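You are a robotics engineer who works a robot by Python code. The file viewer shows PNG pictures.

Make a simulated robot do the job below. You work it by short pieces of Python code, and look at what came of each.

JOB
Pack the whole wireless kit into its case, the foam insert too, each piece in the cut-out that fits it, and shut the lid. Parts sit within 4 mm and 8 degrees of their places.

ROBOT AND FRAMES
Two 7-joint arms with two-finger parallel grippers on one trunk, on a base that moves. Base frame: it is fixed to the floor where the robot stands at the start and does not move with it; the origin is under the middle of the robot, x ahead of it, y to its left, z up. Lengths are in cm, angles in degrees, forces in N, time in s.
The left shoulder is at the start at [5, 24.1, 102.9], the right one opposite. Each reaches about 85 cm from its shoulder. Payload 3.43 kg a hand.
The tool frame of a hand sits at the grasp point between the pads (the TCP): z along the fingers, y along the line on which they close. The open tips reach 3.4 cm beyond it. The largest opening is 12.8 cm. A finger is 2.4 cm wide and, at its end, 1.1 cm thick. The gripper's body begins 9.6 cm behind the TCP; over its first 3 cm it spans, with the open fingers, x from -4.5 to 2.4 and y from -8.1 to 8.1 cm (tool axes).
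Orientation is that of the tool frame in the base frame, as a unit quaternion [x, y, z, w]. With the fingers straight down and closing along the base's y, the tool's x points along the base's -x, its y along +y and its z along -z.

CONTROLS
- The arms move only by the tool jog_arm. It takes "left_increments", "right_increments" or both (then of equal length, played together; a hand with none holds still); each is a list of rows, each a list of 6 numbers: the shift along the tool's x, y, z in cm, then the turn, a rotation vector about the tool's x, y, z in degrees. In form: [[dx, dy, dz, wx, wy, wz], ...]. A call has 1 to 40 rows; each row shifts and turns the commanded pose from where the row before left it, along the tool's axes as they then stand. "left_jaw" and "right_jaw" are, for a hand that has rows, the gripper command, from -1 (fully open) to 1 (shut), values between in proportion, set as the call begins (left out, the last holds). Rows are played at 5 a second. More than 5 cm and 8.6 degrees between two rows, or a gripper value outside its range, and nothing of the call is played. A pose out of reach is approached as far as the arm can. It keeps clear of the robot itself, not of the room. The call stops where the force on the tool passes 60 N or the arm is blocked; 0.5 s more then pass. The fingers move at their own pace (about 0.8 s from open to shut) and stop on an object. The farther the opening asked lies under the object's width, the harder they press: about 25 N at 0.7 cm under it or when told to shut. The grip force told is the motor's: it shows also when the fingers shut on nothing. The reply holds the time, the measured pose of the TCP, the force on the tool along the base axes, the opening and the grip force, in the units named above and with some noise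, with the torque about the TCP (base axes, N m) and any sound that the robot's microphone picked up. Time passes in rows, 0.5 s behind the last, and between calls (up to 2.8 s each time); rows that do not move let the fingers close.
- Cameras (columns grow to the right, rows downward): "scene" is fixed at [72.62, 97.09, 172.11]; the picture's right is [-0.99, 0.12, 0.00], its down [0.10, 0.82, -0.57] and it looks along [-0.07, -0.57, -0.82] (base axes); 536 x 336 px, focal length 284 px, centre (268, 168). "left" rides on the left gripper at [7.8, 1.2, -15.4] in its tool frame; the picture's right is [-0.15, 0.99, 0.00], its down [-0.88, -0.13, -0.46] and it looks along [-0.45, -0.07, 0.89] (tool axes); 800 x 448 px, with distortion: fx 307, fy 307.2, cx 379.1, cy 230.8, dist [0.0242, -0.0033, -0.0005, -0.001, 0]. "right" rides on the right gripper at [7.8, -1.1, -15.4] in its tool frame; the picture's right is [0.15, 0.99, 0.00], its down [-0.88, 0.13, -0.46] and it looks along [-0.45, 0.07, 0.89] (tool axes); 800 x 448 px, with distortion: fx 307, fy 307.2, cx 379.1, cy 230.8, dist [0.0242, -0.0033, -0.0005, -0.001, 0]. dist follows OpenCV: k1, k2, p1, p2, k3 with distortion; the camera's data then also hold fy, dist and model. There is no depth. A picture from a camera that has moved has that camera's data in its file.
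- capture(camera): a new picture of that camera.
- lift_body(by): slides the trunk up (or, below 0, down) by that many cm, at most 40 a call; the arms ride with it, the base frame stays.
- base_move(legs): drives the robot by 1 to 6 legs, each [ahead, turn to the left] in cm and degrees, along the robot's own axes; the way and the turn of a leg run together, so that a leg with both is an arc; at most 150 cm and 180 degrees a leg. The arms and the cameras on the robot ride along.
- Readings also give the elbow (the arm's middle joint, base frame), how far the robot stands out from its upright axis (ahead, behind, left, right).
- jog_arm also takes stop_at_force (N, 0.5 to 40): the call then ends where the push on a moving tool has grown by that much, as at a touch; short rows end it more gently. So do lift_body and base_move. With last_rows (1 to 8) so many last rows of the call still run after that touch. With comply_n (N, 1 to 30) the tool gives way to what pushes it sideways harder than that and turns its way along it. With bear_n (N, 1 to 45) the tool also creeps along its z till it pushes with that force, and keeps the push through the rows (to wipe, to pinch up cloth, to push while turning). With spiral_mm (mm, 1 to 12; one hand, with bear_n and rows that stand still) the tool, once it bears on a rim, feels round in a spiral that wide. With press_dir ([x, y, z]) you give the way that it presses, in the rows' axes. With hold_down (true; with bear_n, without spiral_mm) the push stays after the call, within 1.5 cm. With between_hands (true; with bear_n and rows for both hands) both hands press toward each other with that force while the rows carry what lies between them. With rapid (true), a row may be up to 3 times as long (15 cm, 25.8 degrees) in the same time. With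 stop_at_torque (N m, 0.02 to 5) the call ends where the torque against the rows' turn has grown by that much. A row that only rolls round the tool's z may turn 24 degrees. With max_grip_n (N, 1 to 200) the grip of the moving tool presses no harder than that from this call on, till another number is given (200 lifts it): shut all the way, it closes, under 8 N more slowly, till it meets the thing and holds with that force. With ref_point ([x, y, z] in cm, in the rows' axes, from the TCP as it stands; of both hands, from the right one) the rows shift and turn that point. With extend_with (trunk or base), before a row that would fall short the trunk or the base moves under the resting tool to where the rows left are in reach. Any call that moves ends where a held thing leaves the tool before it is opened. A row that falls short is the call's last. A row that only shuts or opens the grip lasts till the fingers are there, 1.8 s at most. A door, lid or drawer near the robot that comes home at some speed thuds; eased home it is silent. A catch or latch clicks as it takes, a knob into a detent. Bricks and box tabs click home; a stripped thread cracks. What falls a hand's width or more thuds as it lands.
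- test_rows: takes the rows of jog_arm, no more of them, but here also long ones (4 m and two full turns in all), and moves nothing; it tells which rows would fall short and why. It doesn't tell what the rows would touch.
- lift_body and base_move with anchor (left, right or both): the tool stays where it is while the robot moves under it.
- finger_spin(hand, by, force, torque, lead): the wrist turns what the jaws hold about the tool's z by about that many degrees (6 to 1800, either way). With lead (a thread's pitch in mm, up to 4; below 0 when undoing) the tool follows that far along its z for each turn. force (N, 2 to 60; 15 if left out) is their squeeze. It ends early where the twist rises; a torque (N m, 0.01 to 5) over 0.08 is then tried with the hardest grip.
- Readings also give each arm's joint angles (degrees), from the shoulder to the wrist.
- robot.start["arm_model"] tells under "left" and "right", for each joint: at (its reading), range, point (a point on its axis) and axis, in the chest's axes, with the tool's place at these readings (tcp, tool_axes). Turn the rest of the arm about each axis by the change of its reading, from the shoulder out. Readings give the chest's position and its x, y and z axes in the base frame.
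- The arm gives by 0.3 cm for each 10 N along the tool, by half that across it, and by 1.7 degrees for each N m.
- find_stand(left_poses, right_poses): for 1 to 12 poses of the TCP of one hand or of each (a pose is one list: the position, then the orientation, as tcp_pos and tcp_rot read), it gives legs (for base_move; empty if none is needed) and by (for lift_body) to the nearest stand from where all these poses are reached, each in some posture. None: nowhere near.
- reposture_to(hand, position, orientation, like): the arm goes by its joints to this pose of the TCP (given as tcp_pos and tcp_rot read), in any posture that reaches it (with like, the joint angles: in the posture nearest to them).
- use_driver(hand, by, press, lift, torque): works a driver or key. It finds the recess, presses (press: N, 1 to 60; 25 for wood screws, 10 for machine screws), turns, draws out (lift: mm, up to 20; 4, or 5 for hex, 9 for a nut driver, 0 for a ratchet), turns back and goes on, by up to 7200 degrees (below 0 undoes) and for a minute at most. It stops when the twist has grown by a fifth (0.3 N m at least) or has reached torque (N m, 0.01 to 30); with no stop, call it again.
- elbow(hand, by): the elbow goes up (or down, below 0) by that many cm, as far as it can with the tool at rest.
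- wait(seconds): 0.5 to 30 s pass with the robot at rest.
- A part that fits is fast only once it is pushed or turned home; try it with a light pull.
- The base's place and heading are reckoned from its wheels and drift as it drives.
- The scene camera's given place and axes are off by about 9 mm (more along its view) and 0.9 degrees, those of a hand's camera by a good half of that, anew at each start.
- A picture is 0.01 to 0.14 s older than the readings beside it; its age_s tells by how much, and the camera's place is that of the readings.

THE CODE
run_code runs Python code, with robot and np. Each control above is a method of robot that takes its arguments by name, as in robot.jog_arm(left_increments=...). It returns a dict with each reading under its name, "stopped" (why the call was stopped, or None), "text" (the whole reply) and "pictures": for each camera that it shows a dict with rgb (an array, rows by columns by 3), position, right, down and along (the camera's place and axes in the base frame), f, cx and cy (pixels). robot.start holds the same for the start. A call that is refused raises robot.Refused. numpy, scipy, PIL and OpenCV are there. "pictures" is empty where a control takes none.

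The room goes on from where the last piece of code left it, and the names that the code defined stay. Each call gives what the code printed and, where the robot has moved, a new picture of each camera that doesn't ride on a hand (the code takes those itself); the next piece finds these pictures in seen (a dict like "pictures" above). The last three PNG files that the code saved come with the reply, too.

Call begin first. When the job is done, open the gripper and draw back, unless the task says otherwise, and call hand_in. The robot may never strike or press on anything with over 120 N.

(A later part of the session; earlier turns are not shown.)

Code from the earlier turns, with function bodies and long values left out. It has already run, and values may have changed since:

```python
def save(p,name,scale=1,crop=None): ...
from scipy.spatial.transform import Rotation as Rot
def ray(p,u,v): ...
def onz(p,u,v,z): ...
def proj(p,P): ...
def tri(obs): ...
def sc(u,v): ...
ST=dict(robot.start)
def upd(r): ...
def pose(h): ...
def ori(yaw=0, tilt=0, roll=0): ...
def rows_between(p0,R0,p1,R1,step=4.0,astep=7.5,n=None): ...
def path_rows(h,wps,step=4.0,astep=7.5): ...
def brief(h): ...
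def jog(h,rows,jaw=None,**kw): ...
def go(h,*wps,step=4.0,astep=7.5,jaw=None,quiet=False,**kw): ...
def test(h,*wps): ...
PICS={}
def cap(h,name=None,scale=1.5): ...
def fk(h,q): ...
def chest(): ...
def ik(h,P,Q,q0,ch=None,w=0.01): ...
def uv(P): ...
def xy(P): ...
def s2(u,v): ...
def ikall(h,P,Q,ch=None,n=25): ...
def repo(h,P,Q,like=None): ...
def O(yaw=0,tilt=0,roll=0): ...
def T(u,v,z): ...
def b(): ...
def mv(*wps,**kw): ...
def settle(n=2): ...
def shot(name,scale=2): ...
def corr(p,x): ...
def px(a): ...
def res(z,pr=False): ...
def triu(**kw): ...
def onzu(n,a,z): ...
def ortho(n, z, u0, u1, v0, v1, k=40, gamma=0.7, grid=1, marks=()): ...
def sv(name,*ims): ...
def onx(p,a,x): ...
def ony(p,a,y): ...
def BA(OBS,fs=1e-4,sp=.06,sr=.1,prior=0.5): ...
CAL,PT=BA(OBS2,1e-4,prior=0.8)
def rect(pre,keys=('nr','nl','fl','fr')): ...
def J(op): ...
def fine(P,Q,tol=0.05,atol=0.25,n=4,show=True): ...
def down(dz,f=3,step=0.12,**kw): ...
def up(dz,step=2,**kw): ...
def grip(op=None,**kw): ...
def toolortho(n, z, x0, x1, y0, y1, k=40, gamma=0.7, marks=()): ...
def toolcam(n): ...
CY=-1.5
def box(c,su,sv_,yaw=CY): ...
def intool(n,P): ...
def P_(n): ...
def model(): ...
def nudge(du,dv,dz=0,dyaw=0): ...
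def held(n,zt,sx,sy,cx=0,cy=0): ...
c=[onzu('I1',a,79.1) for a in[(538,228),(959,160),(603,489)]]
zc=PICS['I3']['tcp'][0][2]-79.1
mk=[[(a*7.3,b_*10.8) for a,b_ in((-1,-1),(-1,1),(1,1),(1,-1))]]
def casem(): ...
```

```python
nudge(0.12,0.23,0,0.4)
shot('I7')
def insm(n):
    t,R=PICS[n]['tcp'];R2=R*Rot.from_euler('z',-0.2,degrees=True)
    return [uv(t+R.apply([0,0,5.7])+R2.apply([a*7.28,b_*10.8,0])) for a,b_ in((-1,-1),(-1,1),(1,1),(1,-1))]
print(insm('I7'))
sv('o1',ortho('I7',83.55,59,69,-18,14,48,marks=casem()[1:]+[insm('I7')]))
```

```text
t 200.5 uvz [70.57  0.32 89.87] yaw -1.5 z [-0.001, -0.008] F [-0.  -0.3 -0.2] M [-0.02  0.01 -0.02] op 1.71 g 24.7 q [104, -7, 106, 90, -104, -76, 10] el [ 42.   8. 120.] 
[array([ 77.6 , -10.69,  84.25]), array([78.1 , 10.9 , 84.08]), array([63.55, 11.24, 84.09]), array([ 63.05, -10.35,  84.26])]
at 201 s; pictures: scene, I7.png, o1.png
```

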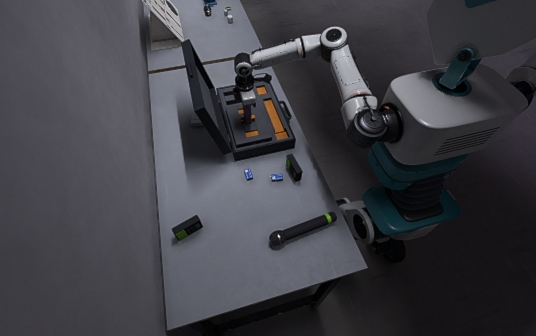

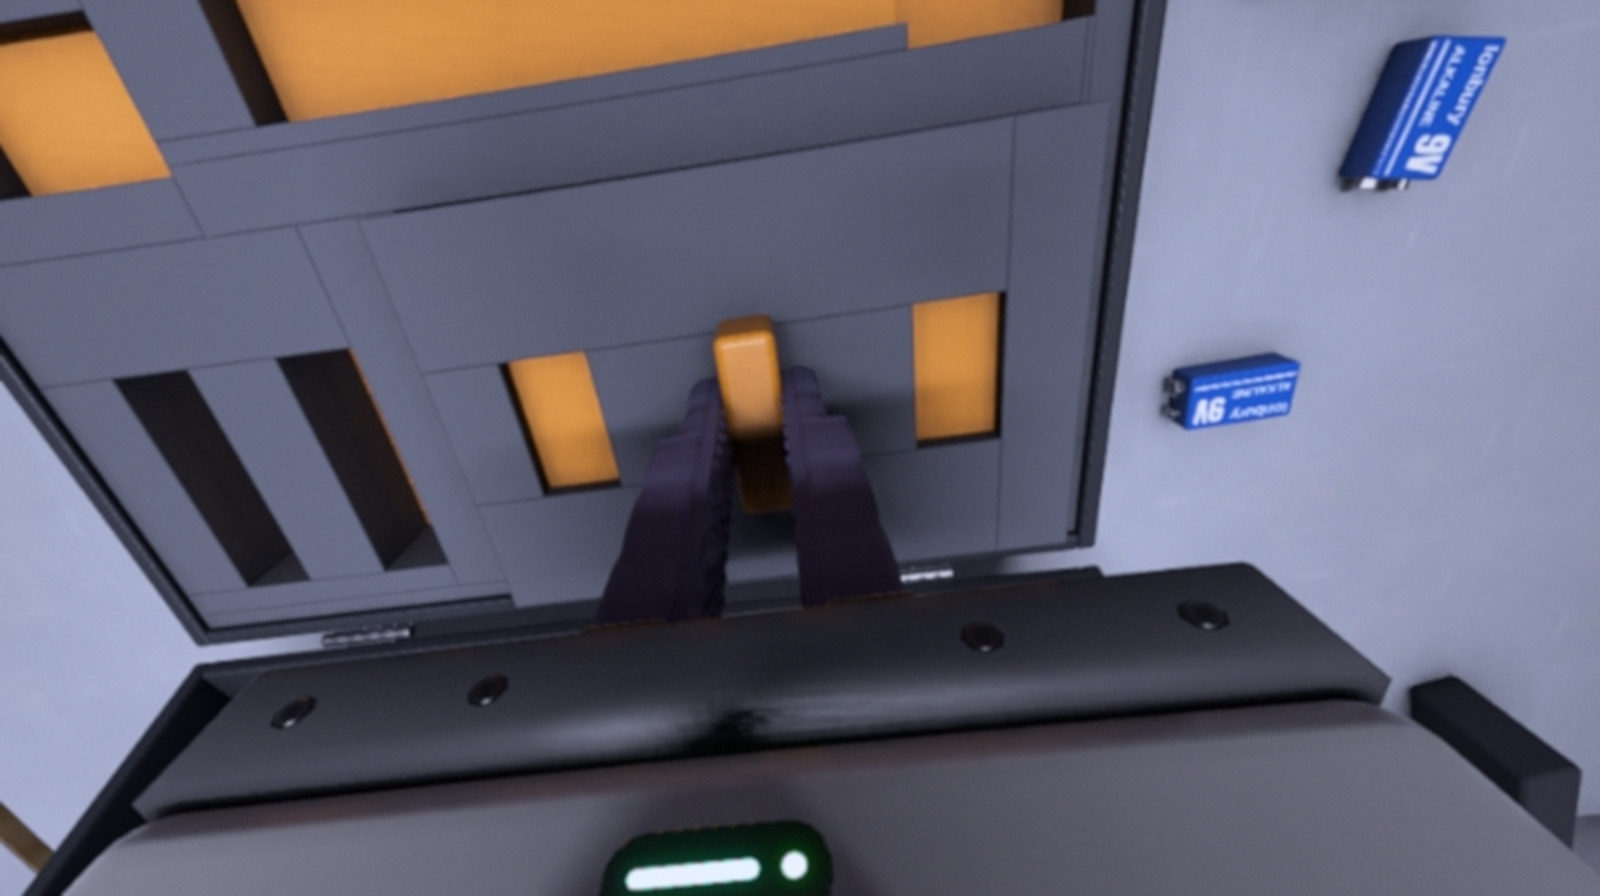

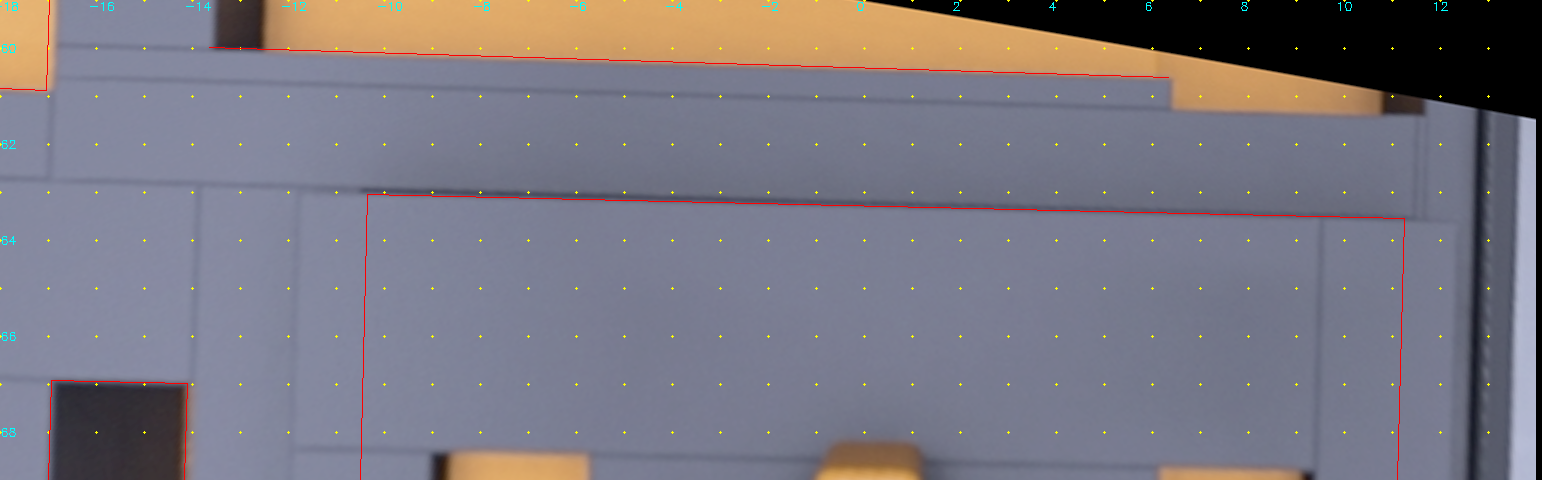

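```python
nudge(0.04,0.04,0,-0.08)
down(2.4,f=4)
shot('I8')
```

```text
t 201.7 uvz [70.67  0.45 89.95] yaw -1.5 z [-0.001, -0.008] F [-1.1  1.3 -1.2] M [0.02 0.02 0.01] op 1.71 g 24.8 q [104, -6, 106, 90, -104, -76, 10] el [ 42.   8. 120.] 
STOPPED stopped in row 20 (left hand): the force on the tool changed by as much as was asked; the commanded pose now lies on the row's line, as far along as the tool got
t 206.2 uvz [70.62  0.49 88.03] yaw -1.5 z [0.002, -0.0] F [-0.2 -0.6 -0.3] M [ 0.03  0.01 -0.01] op 1.71 g 24.8 q [102, -6, 107, 90, -102, -75, 10] el [ 43.   8. 119.] stopped in row 20 (left hand): the force on the tool changed by as much as was asked; the commanded pose now lies on the row's line, as far along as the tool got
at 207 s; pictures: scene, I8.png
```

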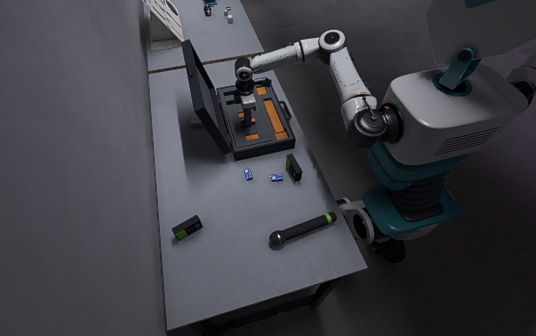

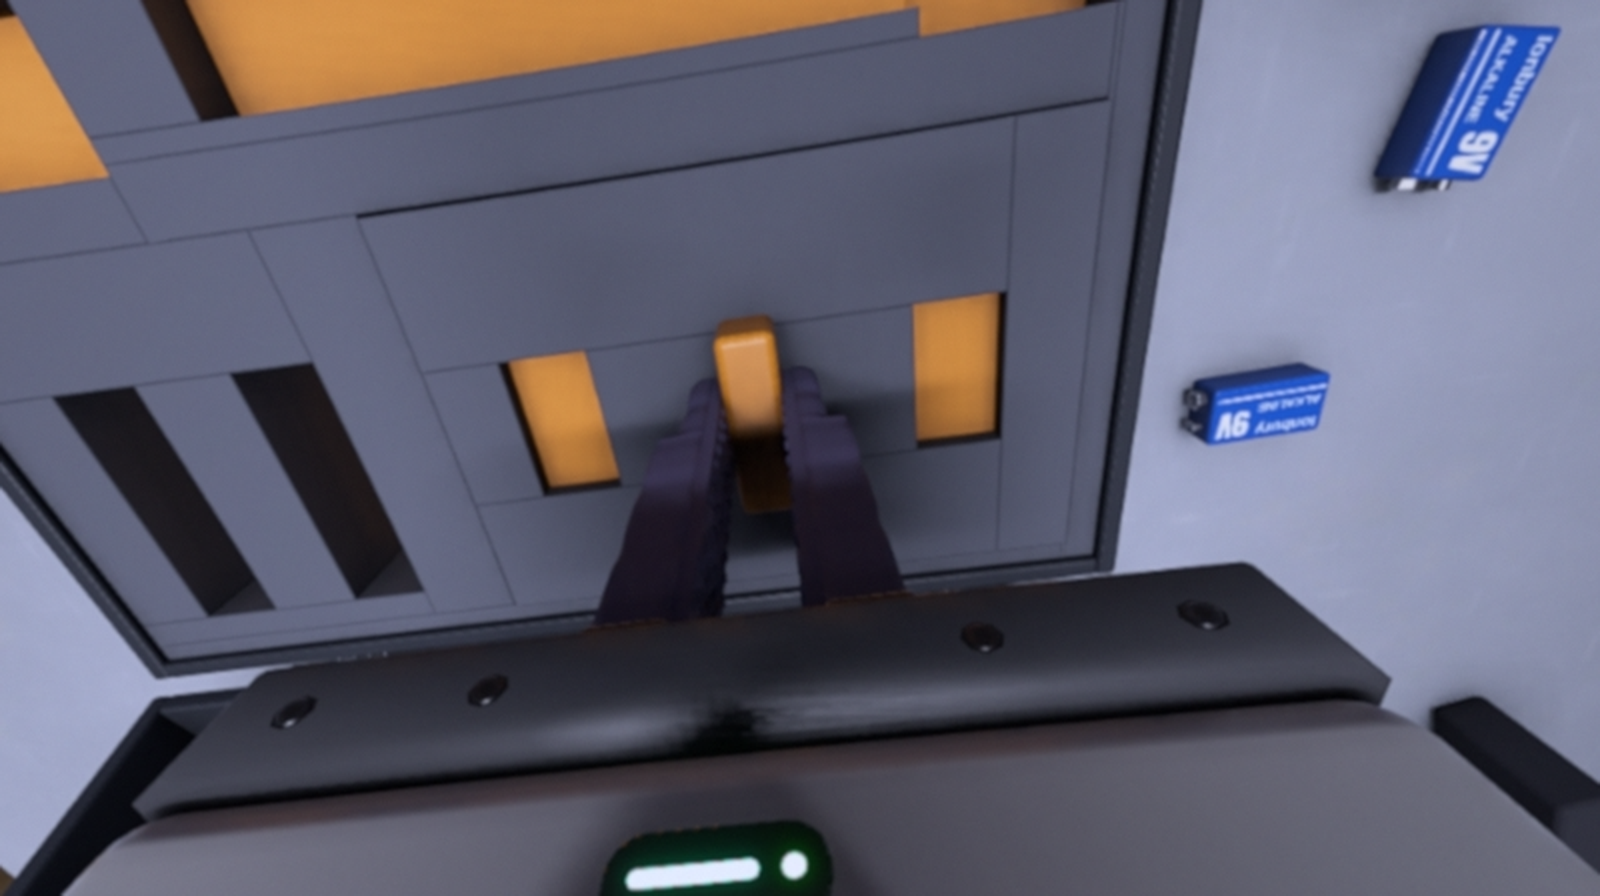

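```python
grip(4.5)
up(7,step=1.5)
mv(((72,1,95),O(0,-8)),step=3,jaw=-1)
shot('I9')
sv('o1',ortho('I9',83.75,61,80,-13,13,48,marks=casem()))
mv(((69,24,95),O(-5)),step=3,jaw=J(4.6))
mv(((67,26,88),O(-8)),step=2);settle()
shot('B1')
print(triu(B1=(700,300),D1=(675,280)) if 0 else '')
sv('o2',ortho('B1',79.35,60,80,17,31,45),ortho('D1',79.35,60,80,17,31,45))
```

```text
t 208.0 uvz [70.62  0.52 88.03] yaw -1.5 z [0.002, -0.0] F [-0.1 -1.1  0.5] M [ 0.03  0.02 -0.01] op 4.54 g 0.0 q [102, -6, 107, 90, -102, -75, 10] el [ 43.   8. 119.] 
t 209.6 uvz [70.67  0.43 95.01] yaw -1.5 z [0.004, -0.002] F [1.2 0.2 0.4] M [0.02 0.04 0.06] op 4.54 g 0.1 q [108, -8, 102, 89, -108, -82, 12] el [ 42.   9. 122.] 
t 210.7 uvz [71.86  0.97 94.94] yaw -0.0 z [-0.144, 0.001] F [-1.   0.2 -0.2] M [0.   0.03 0.01] op 12.78 g 0.1 q [109, 1, 103, 82, -109, -88, 12] el [ 47.   9. 123.] 
t 213.3 uvz [69.07 24.08 95.09] yaw -5.3 z [-0.001, -0.006] F [-0.5  0.1 -0.2] M [ 0.02 -0.02  0.  ] op 4.68 g 0.1 q [118, -5, 93, 132, -111, -71, -36] el [ 44.  11. 128.] 
t 214.5 uvz [67.13 25.98 87.8 ] yaw -8.1 z [0.001, 0.004] F [-0.1 -0.1  0.6] M [0.   0.02 0.01] op 4.68 g 0.0 q [114, -1, 105, 138, -96, -62, -49] el [ 45.  10. 125.]
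at 216 s; pictures: scene, o1.png, B1.png, o2.png
```

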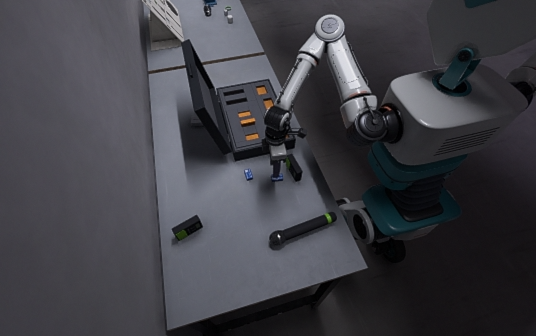

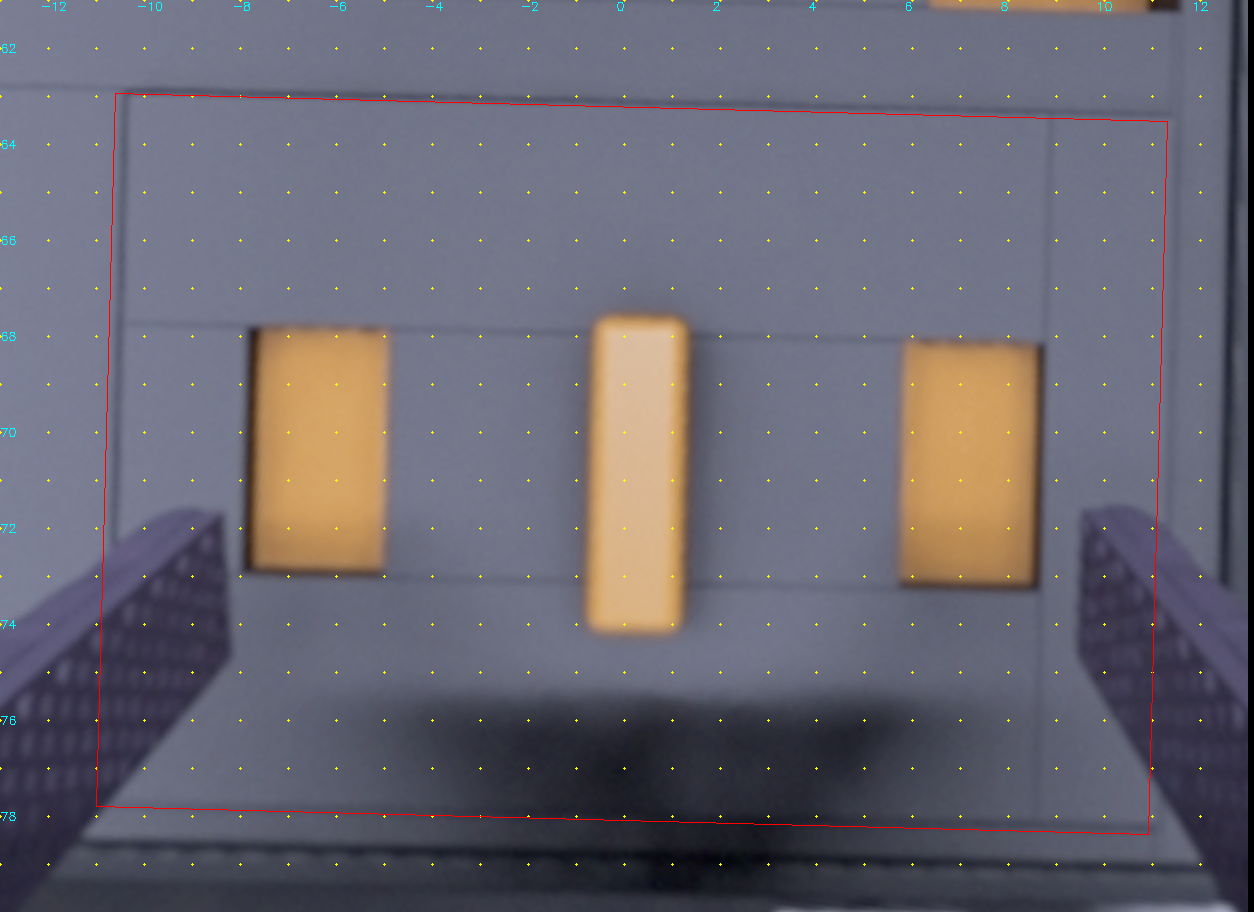

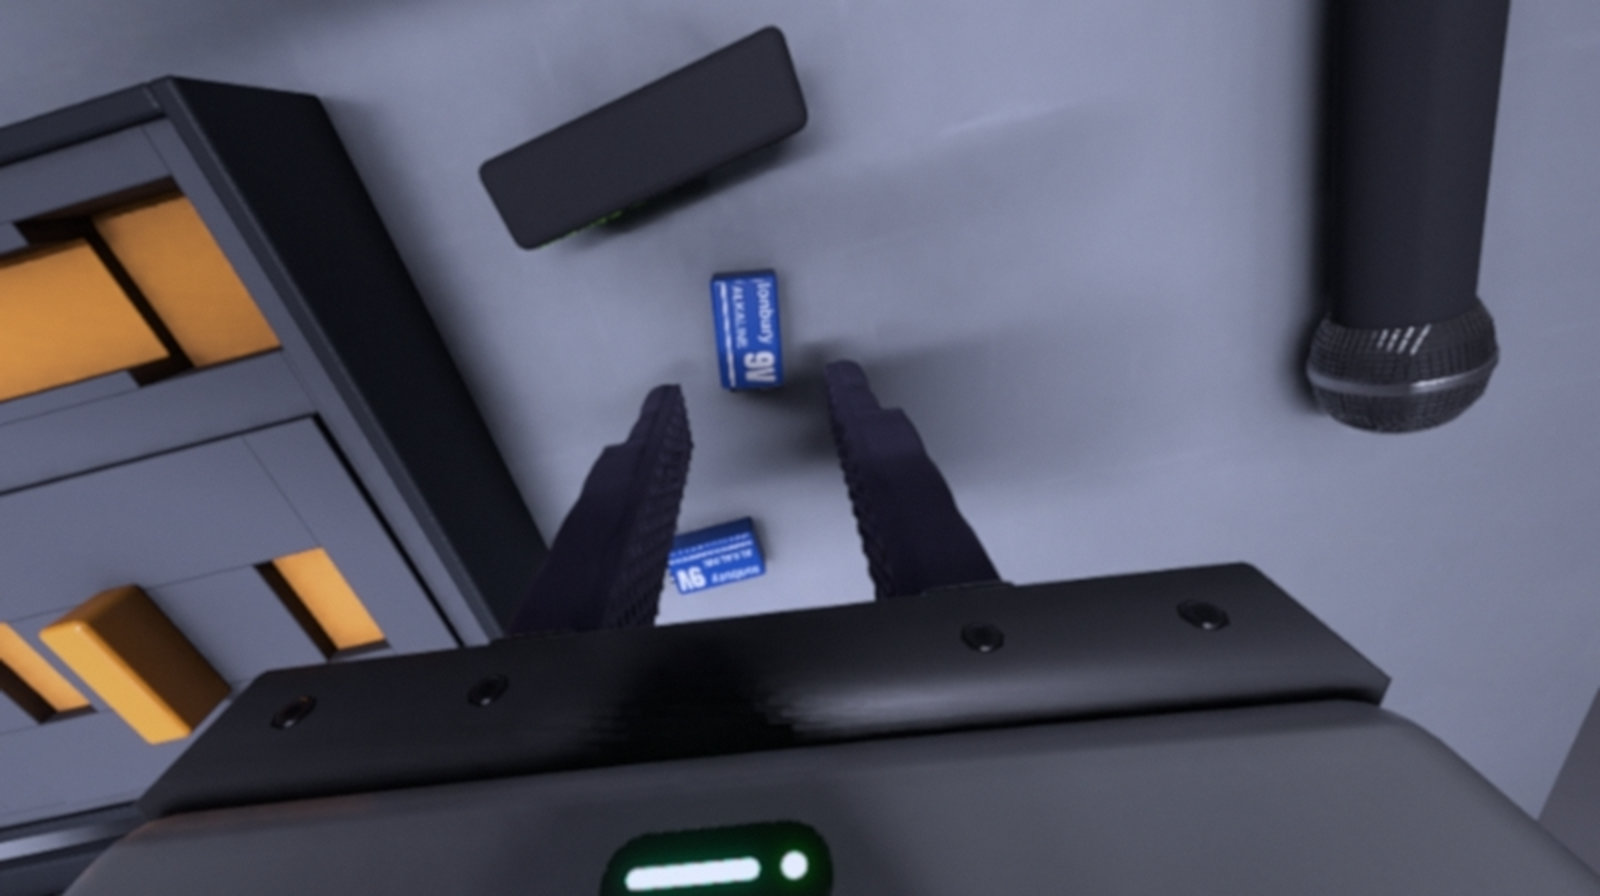

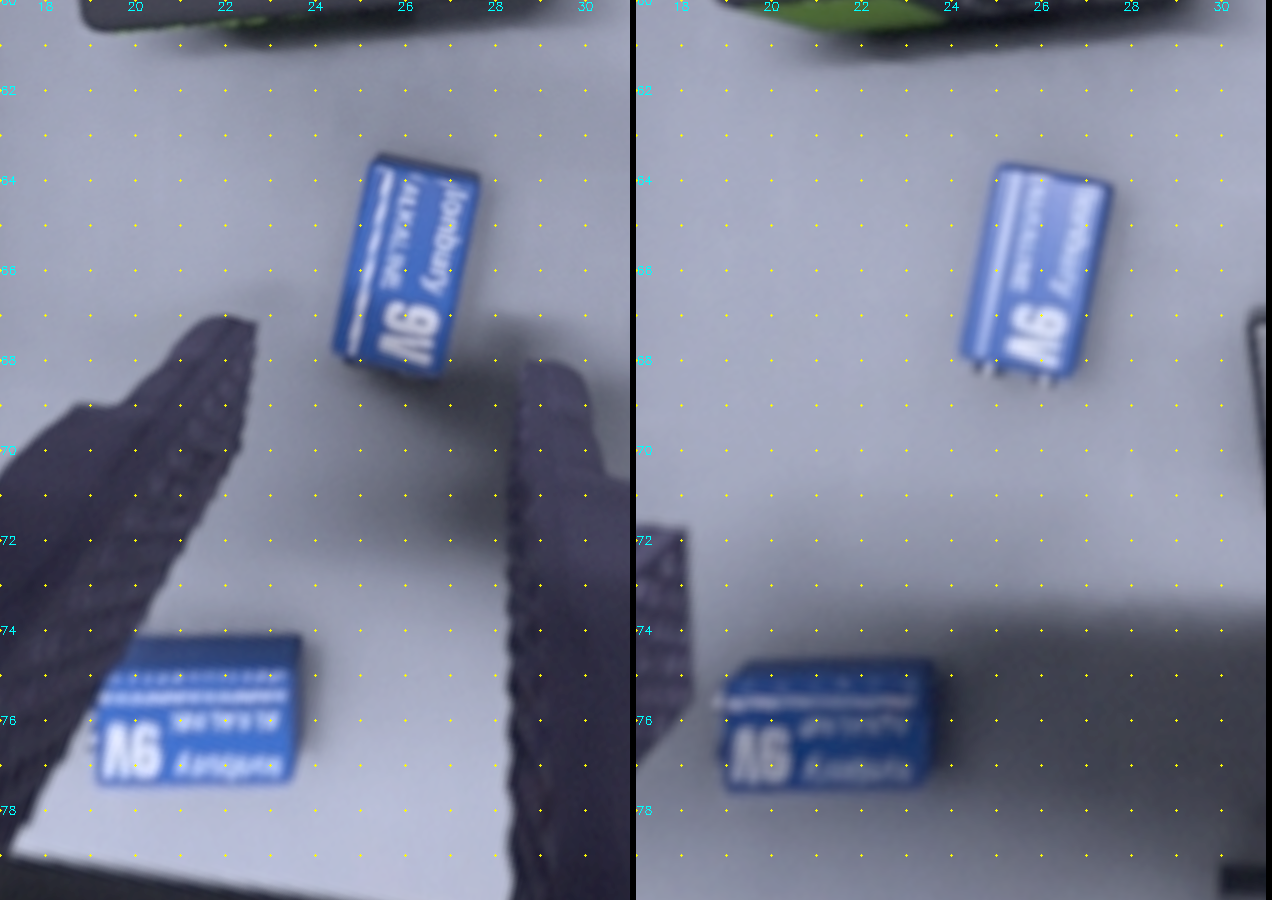

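```python
mv(((66.12,25.93,83.5),O(-12)),step=1.2);settle()
mv(((66.12,25.93,82.2),O(-12)),step=0.4,stop_at_force=5);fine((66.12,25.93,82.2),O(-12),tol=0.12,atol=0.7,n=3)
grip()
shot('B2');zc=PICS['B2']['tcp'][0][2]-79.35;print(zc)
up(11,step=1.5)
shot('B3')
sv('o1',toolortho('B2',zc,-4,4,-3,3,80),toolortho('B3',zc,-4,4,-3,3,80))
```

```text
t 216.8 uvz [66.1  25.96 83.64] yaw -11.7 z [0.009, 0.002] F [-0.2  0.6  0.3] M [0.   0.01 0.02] op 4.68 g 0.0 q [110, 1, 114, 139, -85, -59, -57] el [ 47.   9. 123.] 
t 218.4 uvz [66.11 25.86 82.26] yaw -12.0 z [-0.002, -0.002] F [ 0.2 -0.3 -0.4] M [ 0.01 -0.01  0.01] op 4.68 g 0.0 q [108, 3, 117, 138, -82, -58, -58] el [ 47.   9. 122.] 
t 218.4 uvz [66.11 25.86 82.26] yaw -12.0 z [-0.002, -0.002] F [ 0.2 -0.3 -0.4] M [ 0.01 -0.01  0.01] op 4.68 g 0.0 q [108, 3, 117, 138, -82, -58, -58] el [ 47.   9. 122.] 
t 219.6 uvz [66.11 25.87 82.25] yaw -12.0 z [-0.002, -0.002] F [ 0.5  0.6 -0.6] M [-0.01  0.01 -0.01] op 2.52 g 24.8 q [108, 3, 117, 138, -82, -58, -58] el [ 47.   9. 122.] 
2.9000000000000057
t 222.1 uvz [66.17 25.91 93.26] yaw -12.0 z [-0.002, -0.002] F [ 0.1 -0.2  0.1] M [ 0.01 -0.02  0.  ] op 2.52 g 24.8 q [119, -7, 96, 139, -108, -67, -47] el [ 42.  11. 128.]
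at 223 s; pictures: scene, B2.png, B3.png, o1.png
```

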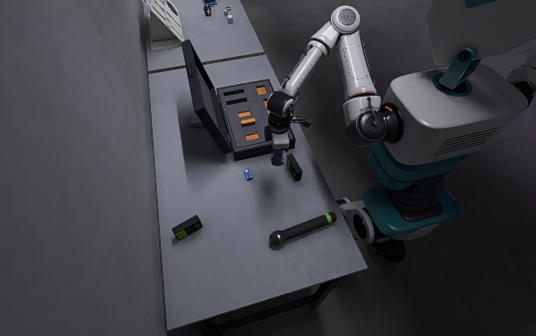

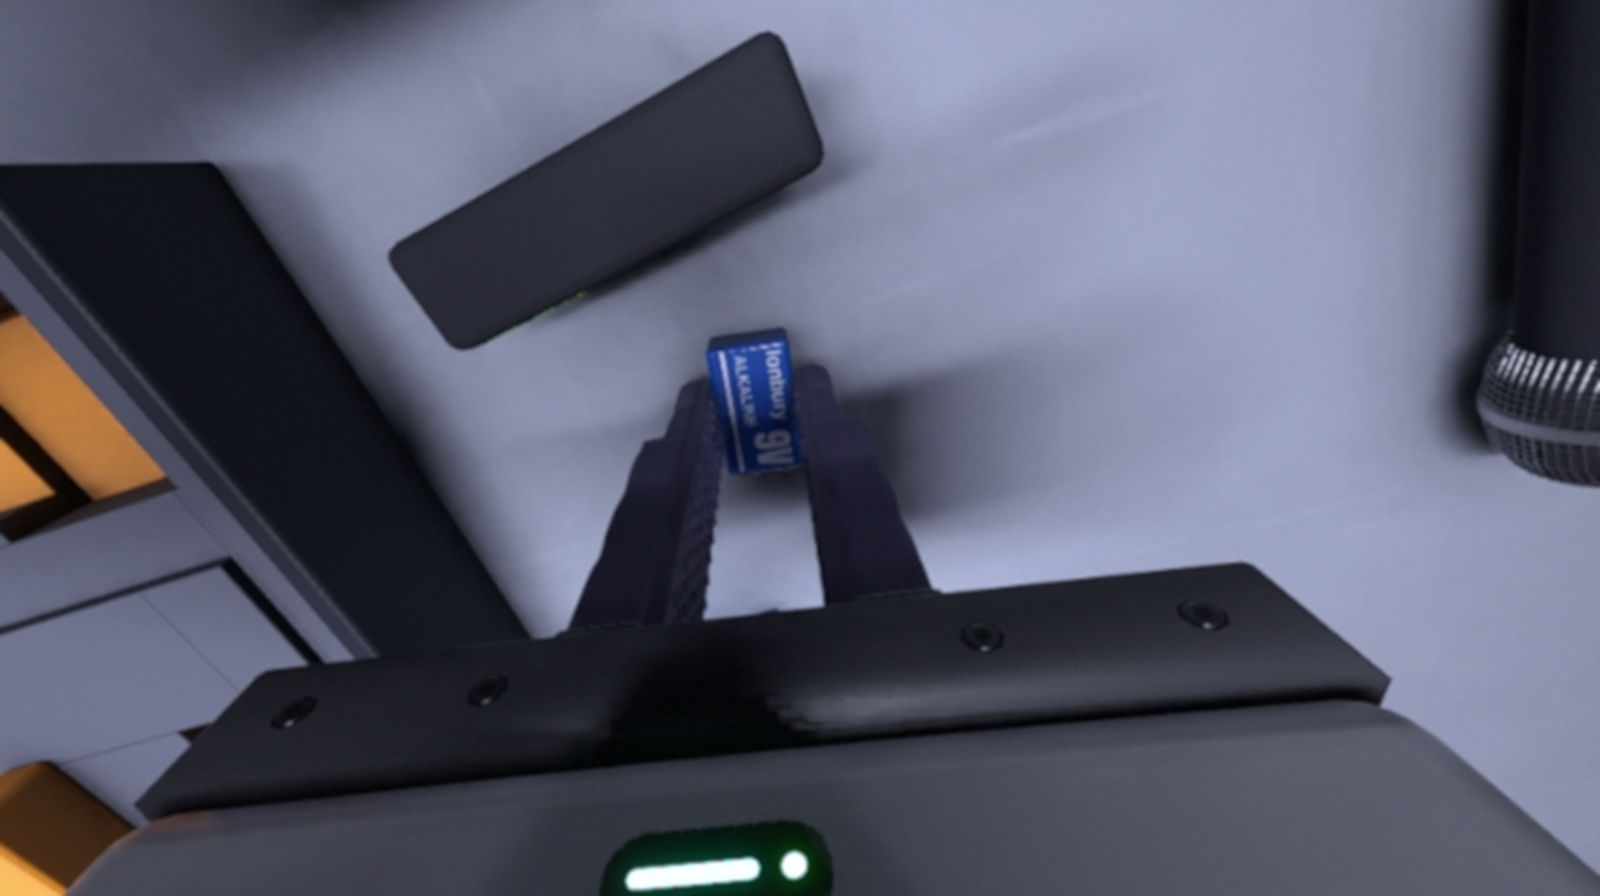

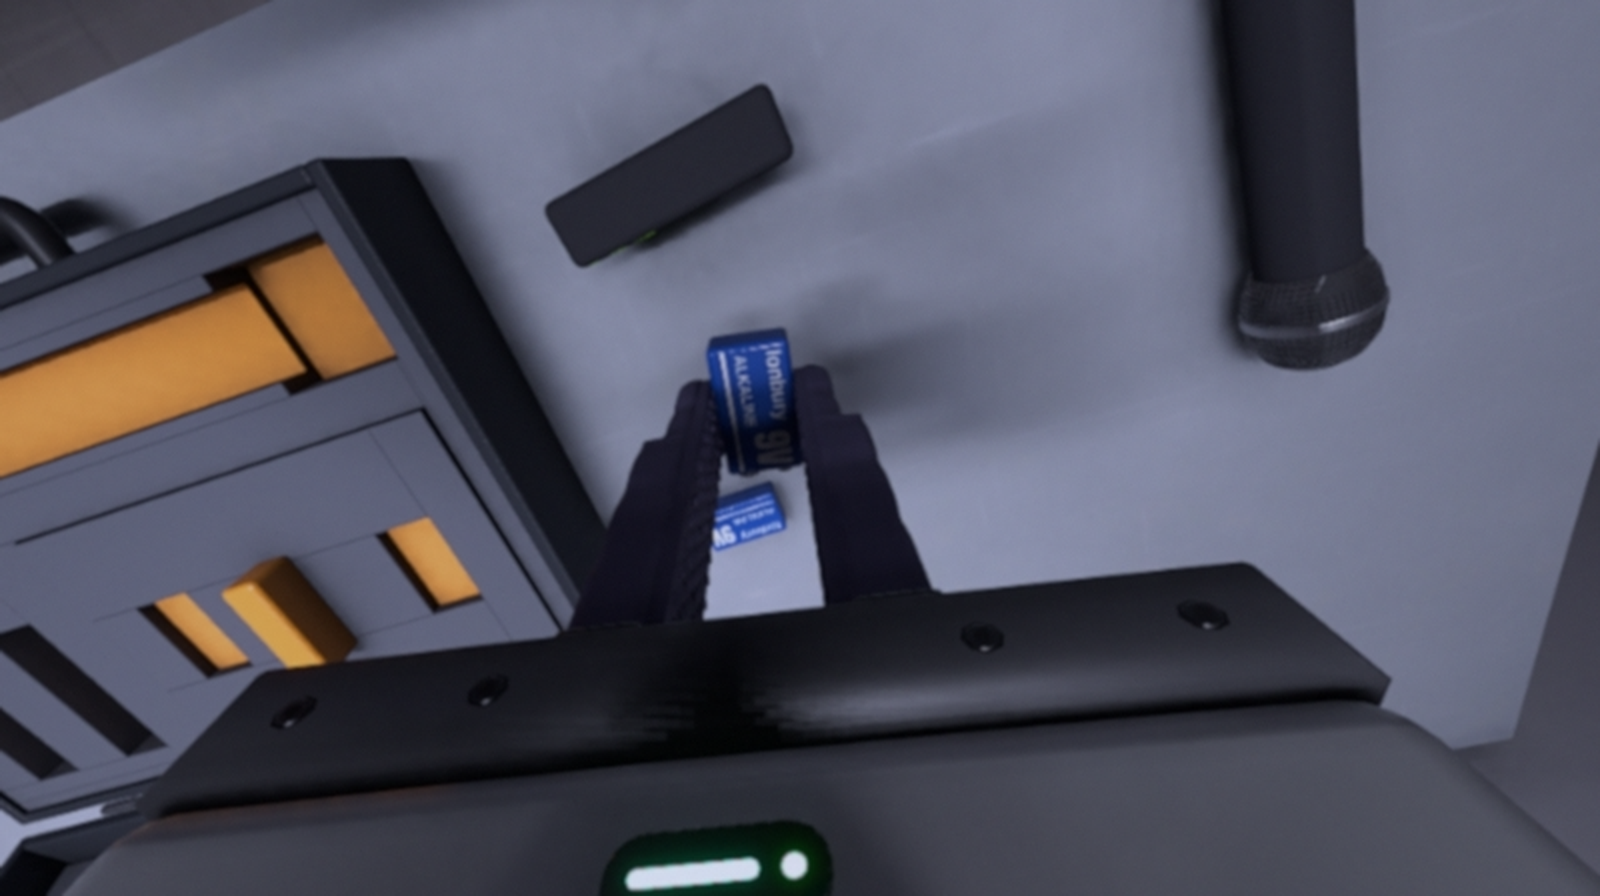

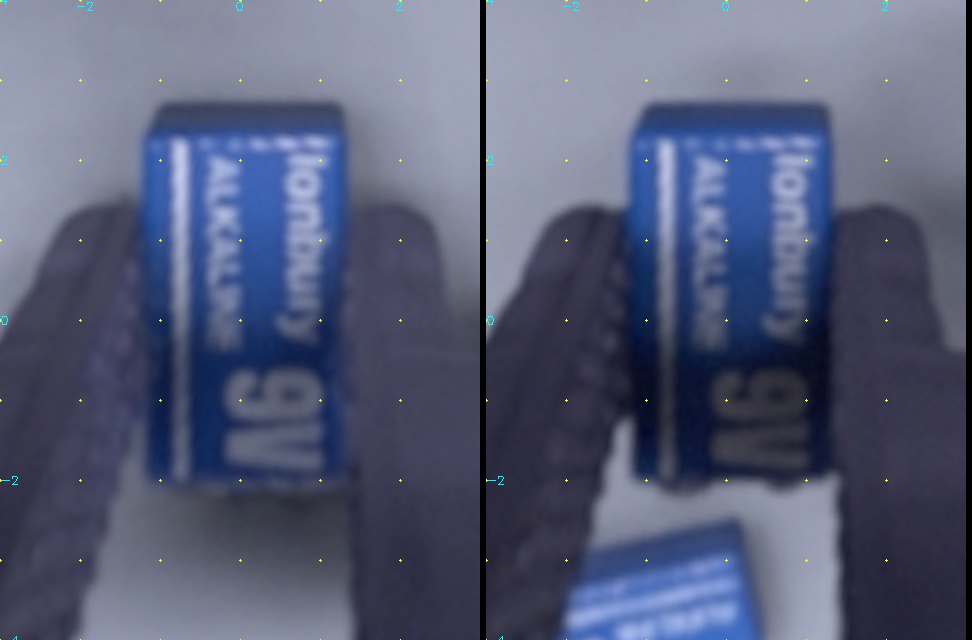

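```python
mv(((68,15,95),O(CY)),((70.39,-6.5,95),O(CY)),step=3)
mv(((70.39,-6.5,90.5),O(CY)),step=1.2);settle()
mv(((70.39,-6.5,89),O(CY)),step=0.5);fine((70.39,-6.5,89),O(CY),tol=0.1,atol=0.8,n=2)
shot('B4')
sv('o1',ortho('B4',83.75,65,76,-11,-2,80,marks=[held('B4',4.6,4.75,2.55,0,.08)]))
```

```text
t 225.5 uvz [70.14 -6.63 94.9 ] yaw -1.6 z [0.002, -0.002] F [-0.3 -0.1 -0.4] M [ 0.01 -0.01 -0.03] op 2.52 g 24.8 q [105, -3, 102, 71, -108, -84, 25] el [ 44.   8. 121.] 
t 226.8 uvz [70.43 -6.45 90.38] yaw -1.6 z [0.002, -0.002] F [ 0.1  0.1 -0.2] M [-0.01 -0.03  0.  ] op 2.52 g 25.3 q [101, -3, 104, 72, -104, -80, 23] el [ 45.   8. 118.] 
t 228.1 uvz [70.48 -6.46 89.22] yaw -1.3 z [-0.01, 0.003] F [0.  0.3 0. ] M [-0.01  0.03  0.  ] op 2.52 g 24.9 q [100, -2, 106, 72, -104, -79, 24] el [ 45.   8. 118.] 
t 229.1 uvz [70.42 -6.44 88.91] yaw -1.3 z [0.004, -0.002] F [-0.7 -0.6  0.2] M [ 0.03 -0.01  0.01] op 2.52 g 25.3 q [100, -3, 106, 72, -104, -78, 24] el [ 44.   8. 118.]
at 230 s; pictures: scene, B4.png, o1.png
```

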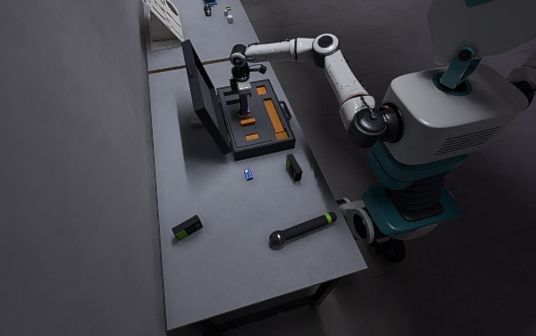

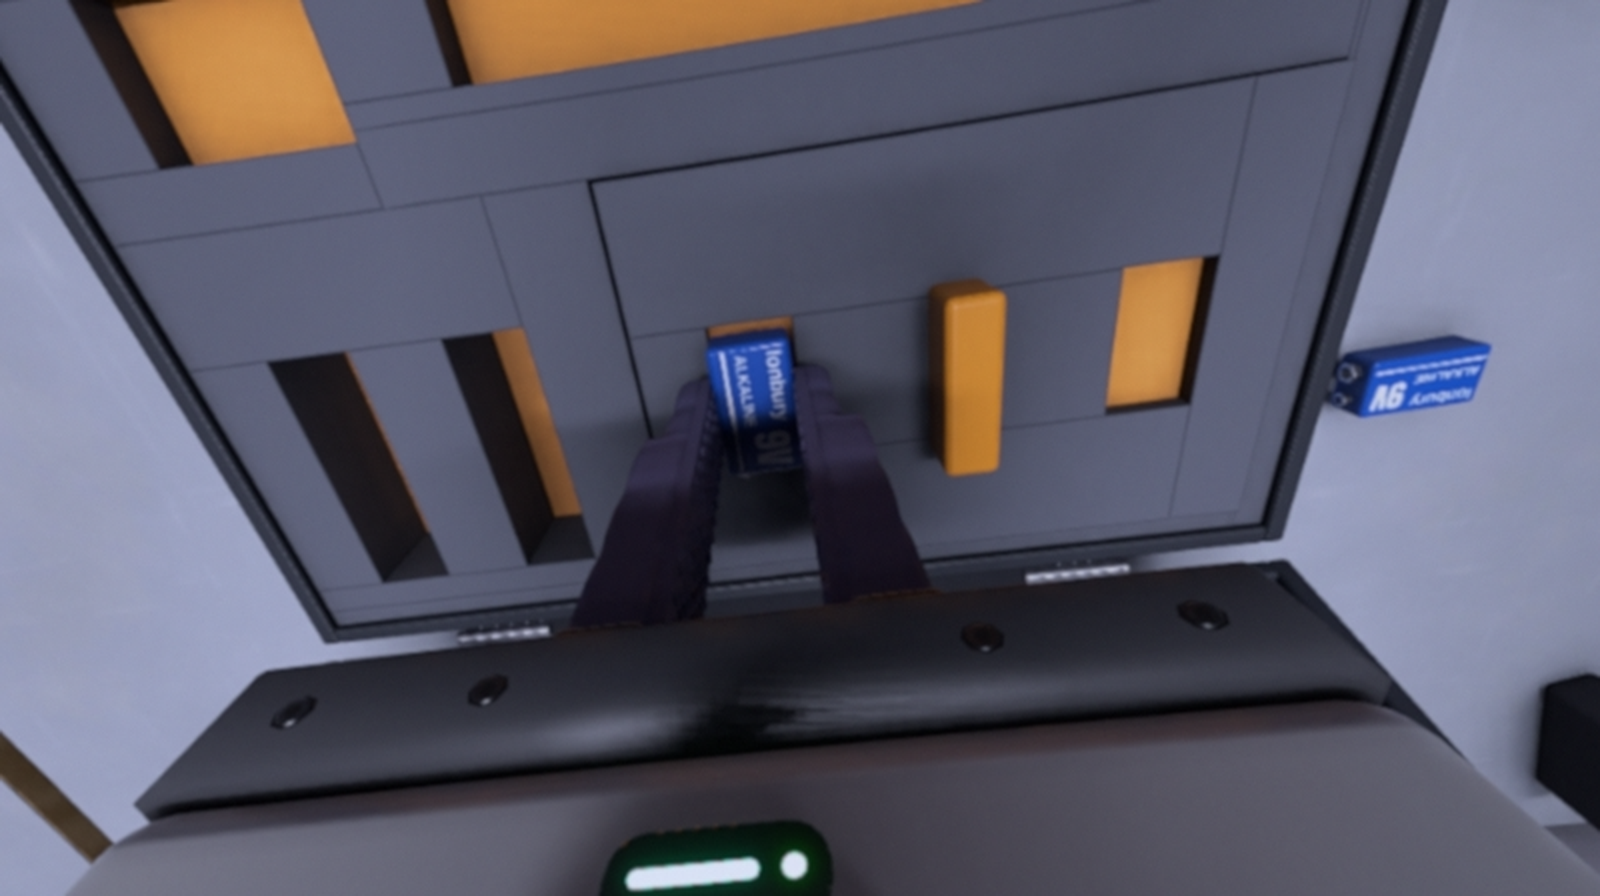

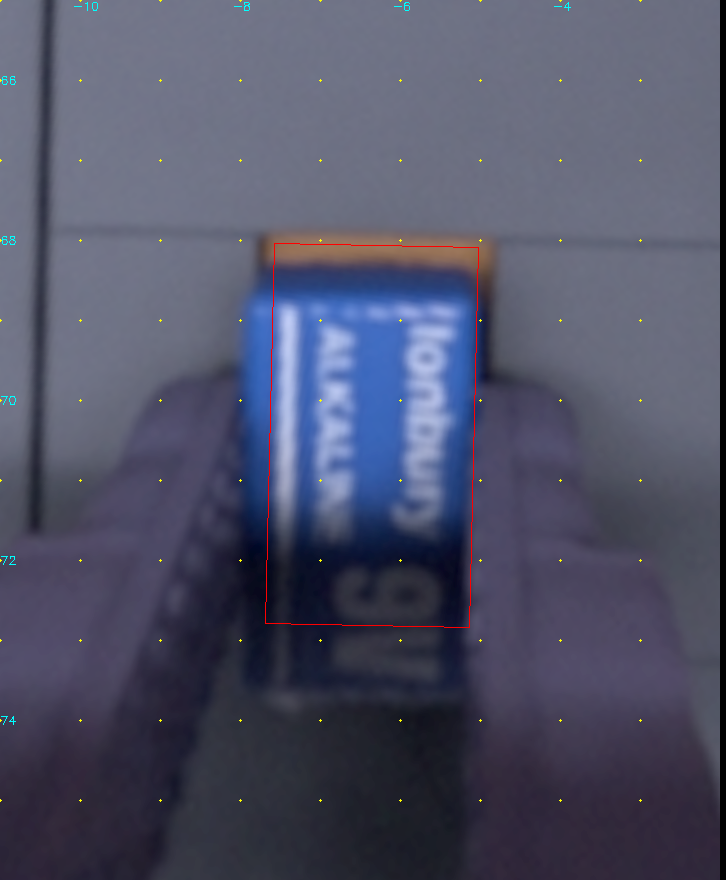

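```python
nudge(0.07,0.0,-0.1)
down(1.6,f=4)
shot('B5')
if ST['left_tcp_pos'][2]<88.0:
    grip(4.2);up(7,step=1.5);shot('B6')
    sv('o1',ortho('B6',84.8,65,76,-11,-2,80,marks=[box((70.45,-6.35),5.17,2.95)]))
```

```text
t 230.1 uvz [70.39 -6.45 88.94] yaw -1.3 z [0.004, -0.002] F [-0.5  0.5 -0.6] M [-0.   -0.02 -0.01] op 2.52 g 25.1 q [100, -3, 106, 72, -104, -78, 24] el [ 44.   8. 118.] 
STOPPED stopped in row 12 (left hand): the force on the tool changed by as much as was asked; the commanded pose now lies on the row's line, as far along as the tool got
t 233.1 uvz [70.41 -6.47 87.84] yaw -1.3 z [0.004, -0.002] F [ 0.1 -0.4  0.7] M [-0.   -0.02 -0.01] op 2.52 g 25.1 q [98, -3, 106, 72, -103, -78, 24] el [ 45.   8. 117.] stopped in row 12 (left hand): the force on the tool changed by as much as was asked; the commanded pose now lies on the row's line, as far along as the tool got
t 234.6 uvz [70.53 -6.5  87.9 ] yaw -1.3 z [0.004, -0.002] F [-0.1 -0.4  0.9] M [ 0.    0.   -0.02] op 4.22 g 0.1 q [98, -2, 106, 72, -103, -78, 24] el [ 45.   8. 117.] 
t 236.0 uvz [70.6  -6.5  94.93] yaw -1.4 z [0.004, -0.002] F [ 0.4 -0.1  0.3] M [-0.01 -0.01 -0.02] op 4.22 g 0.0 q [104, -3, 101, 71, -106, -85, 24] el [ 44.   8. 120.]
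at 237 s; pictures: scene, B5.png, B6.png, o1.png
```

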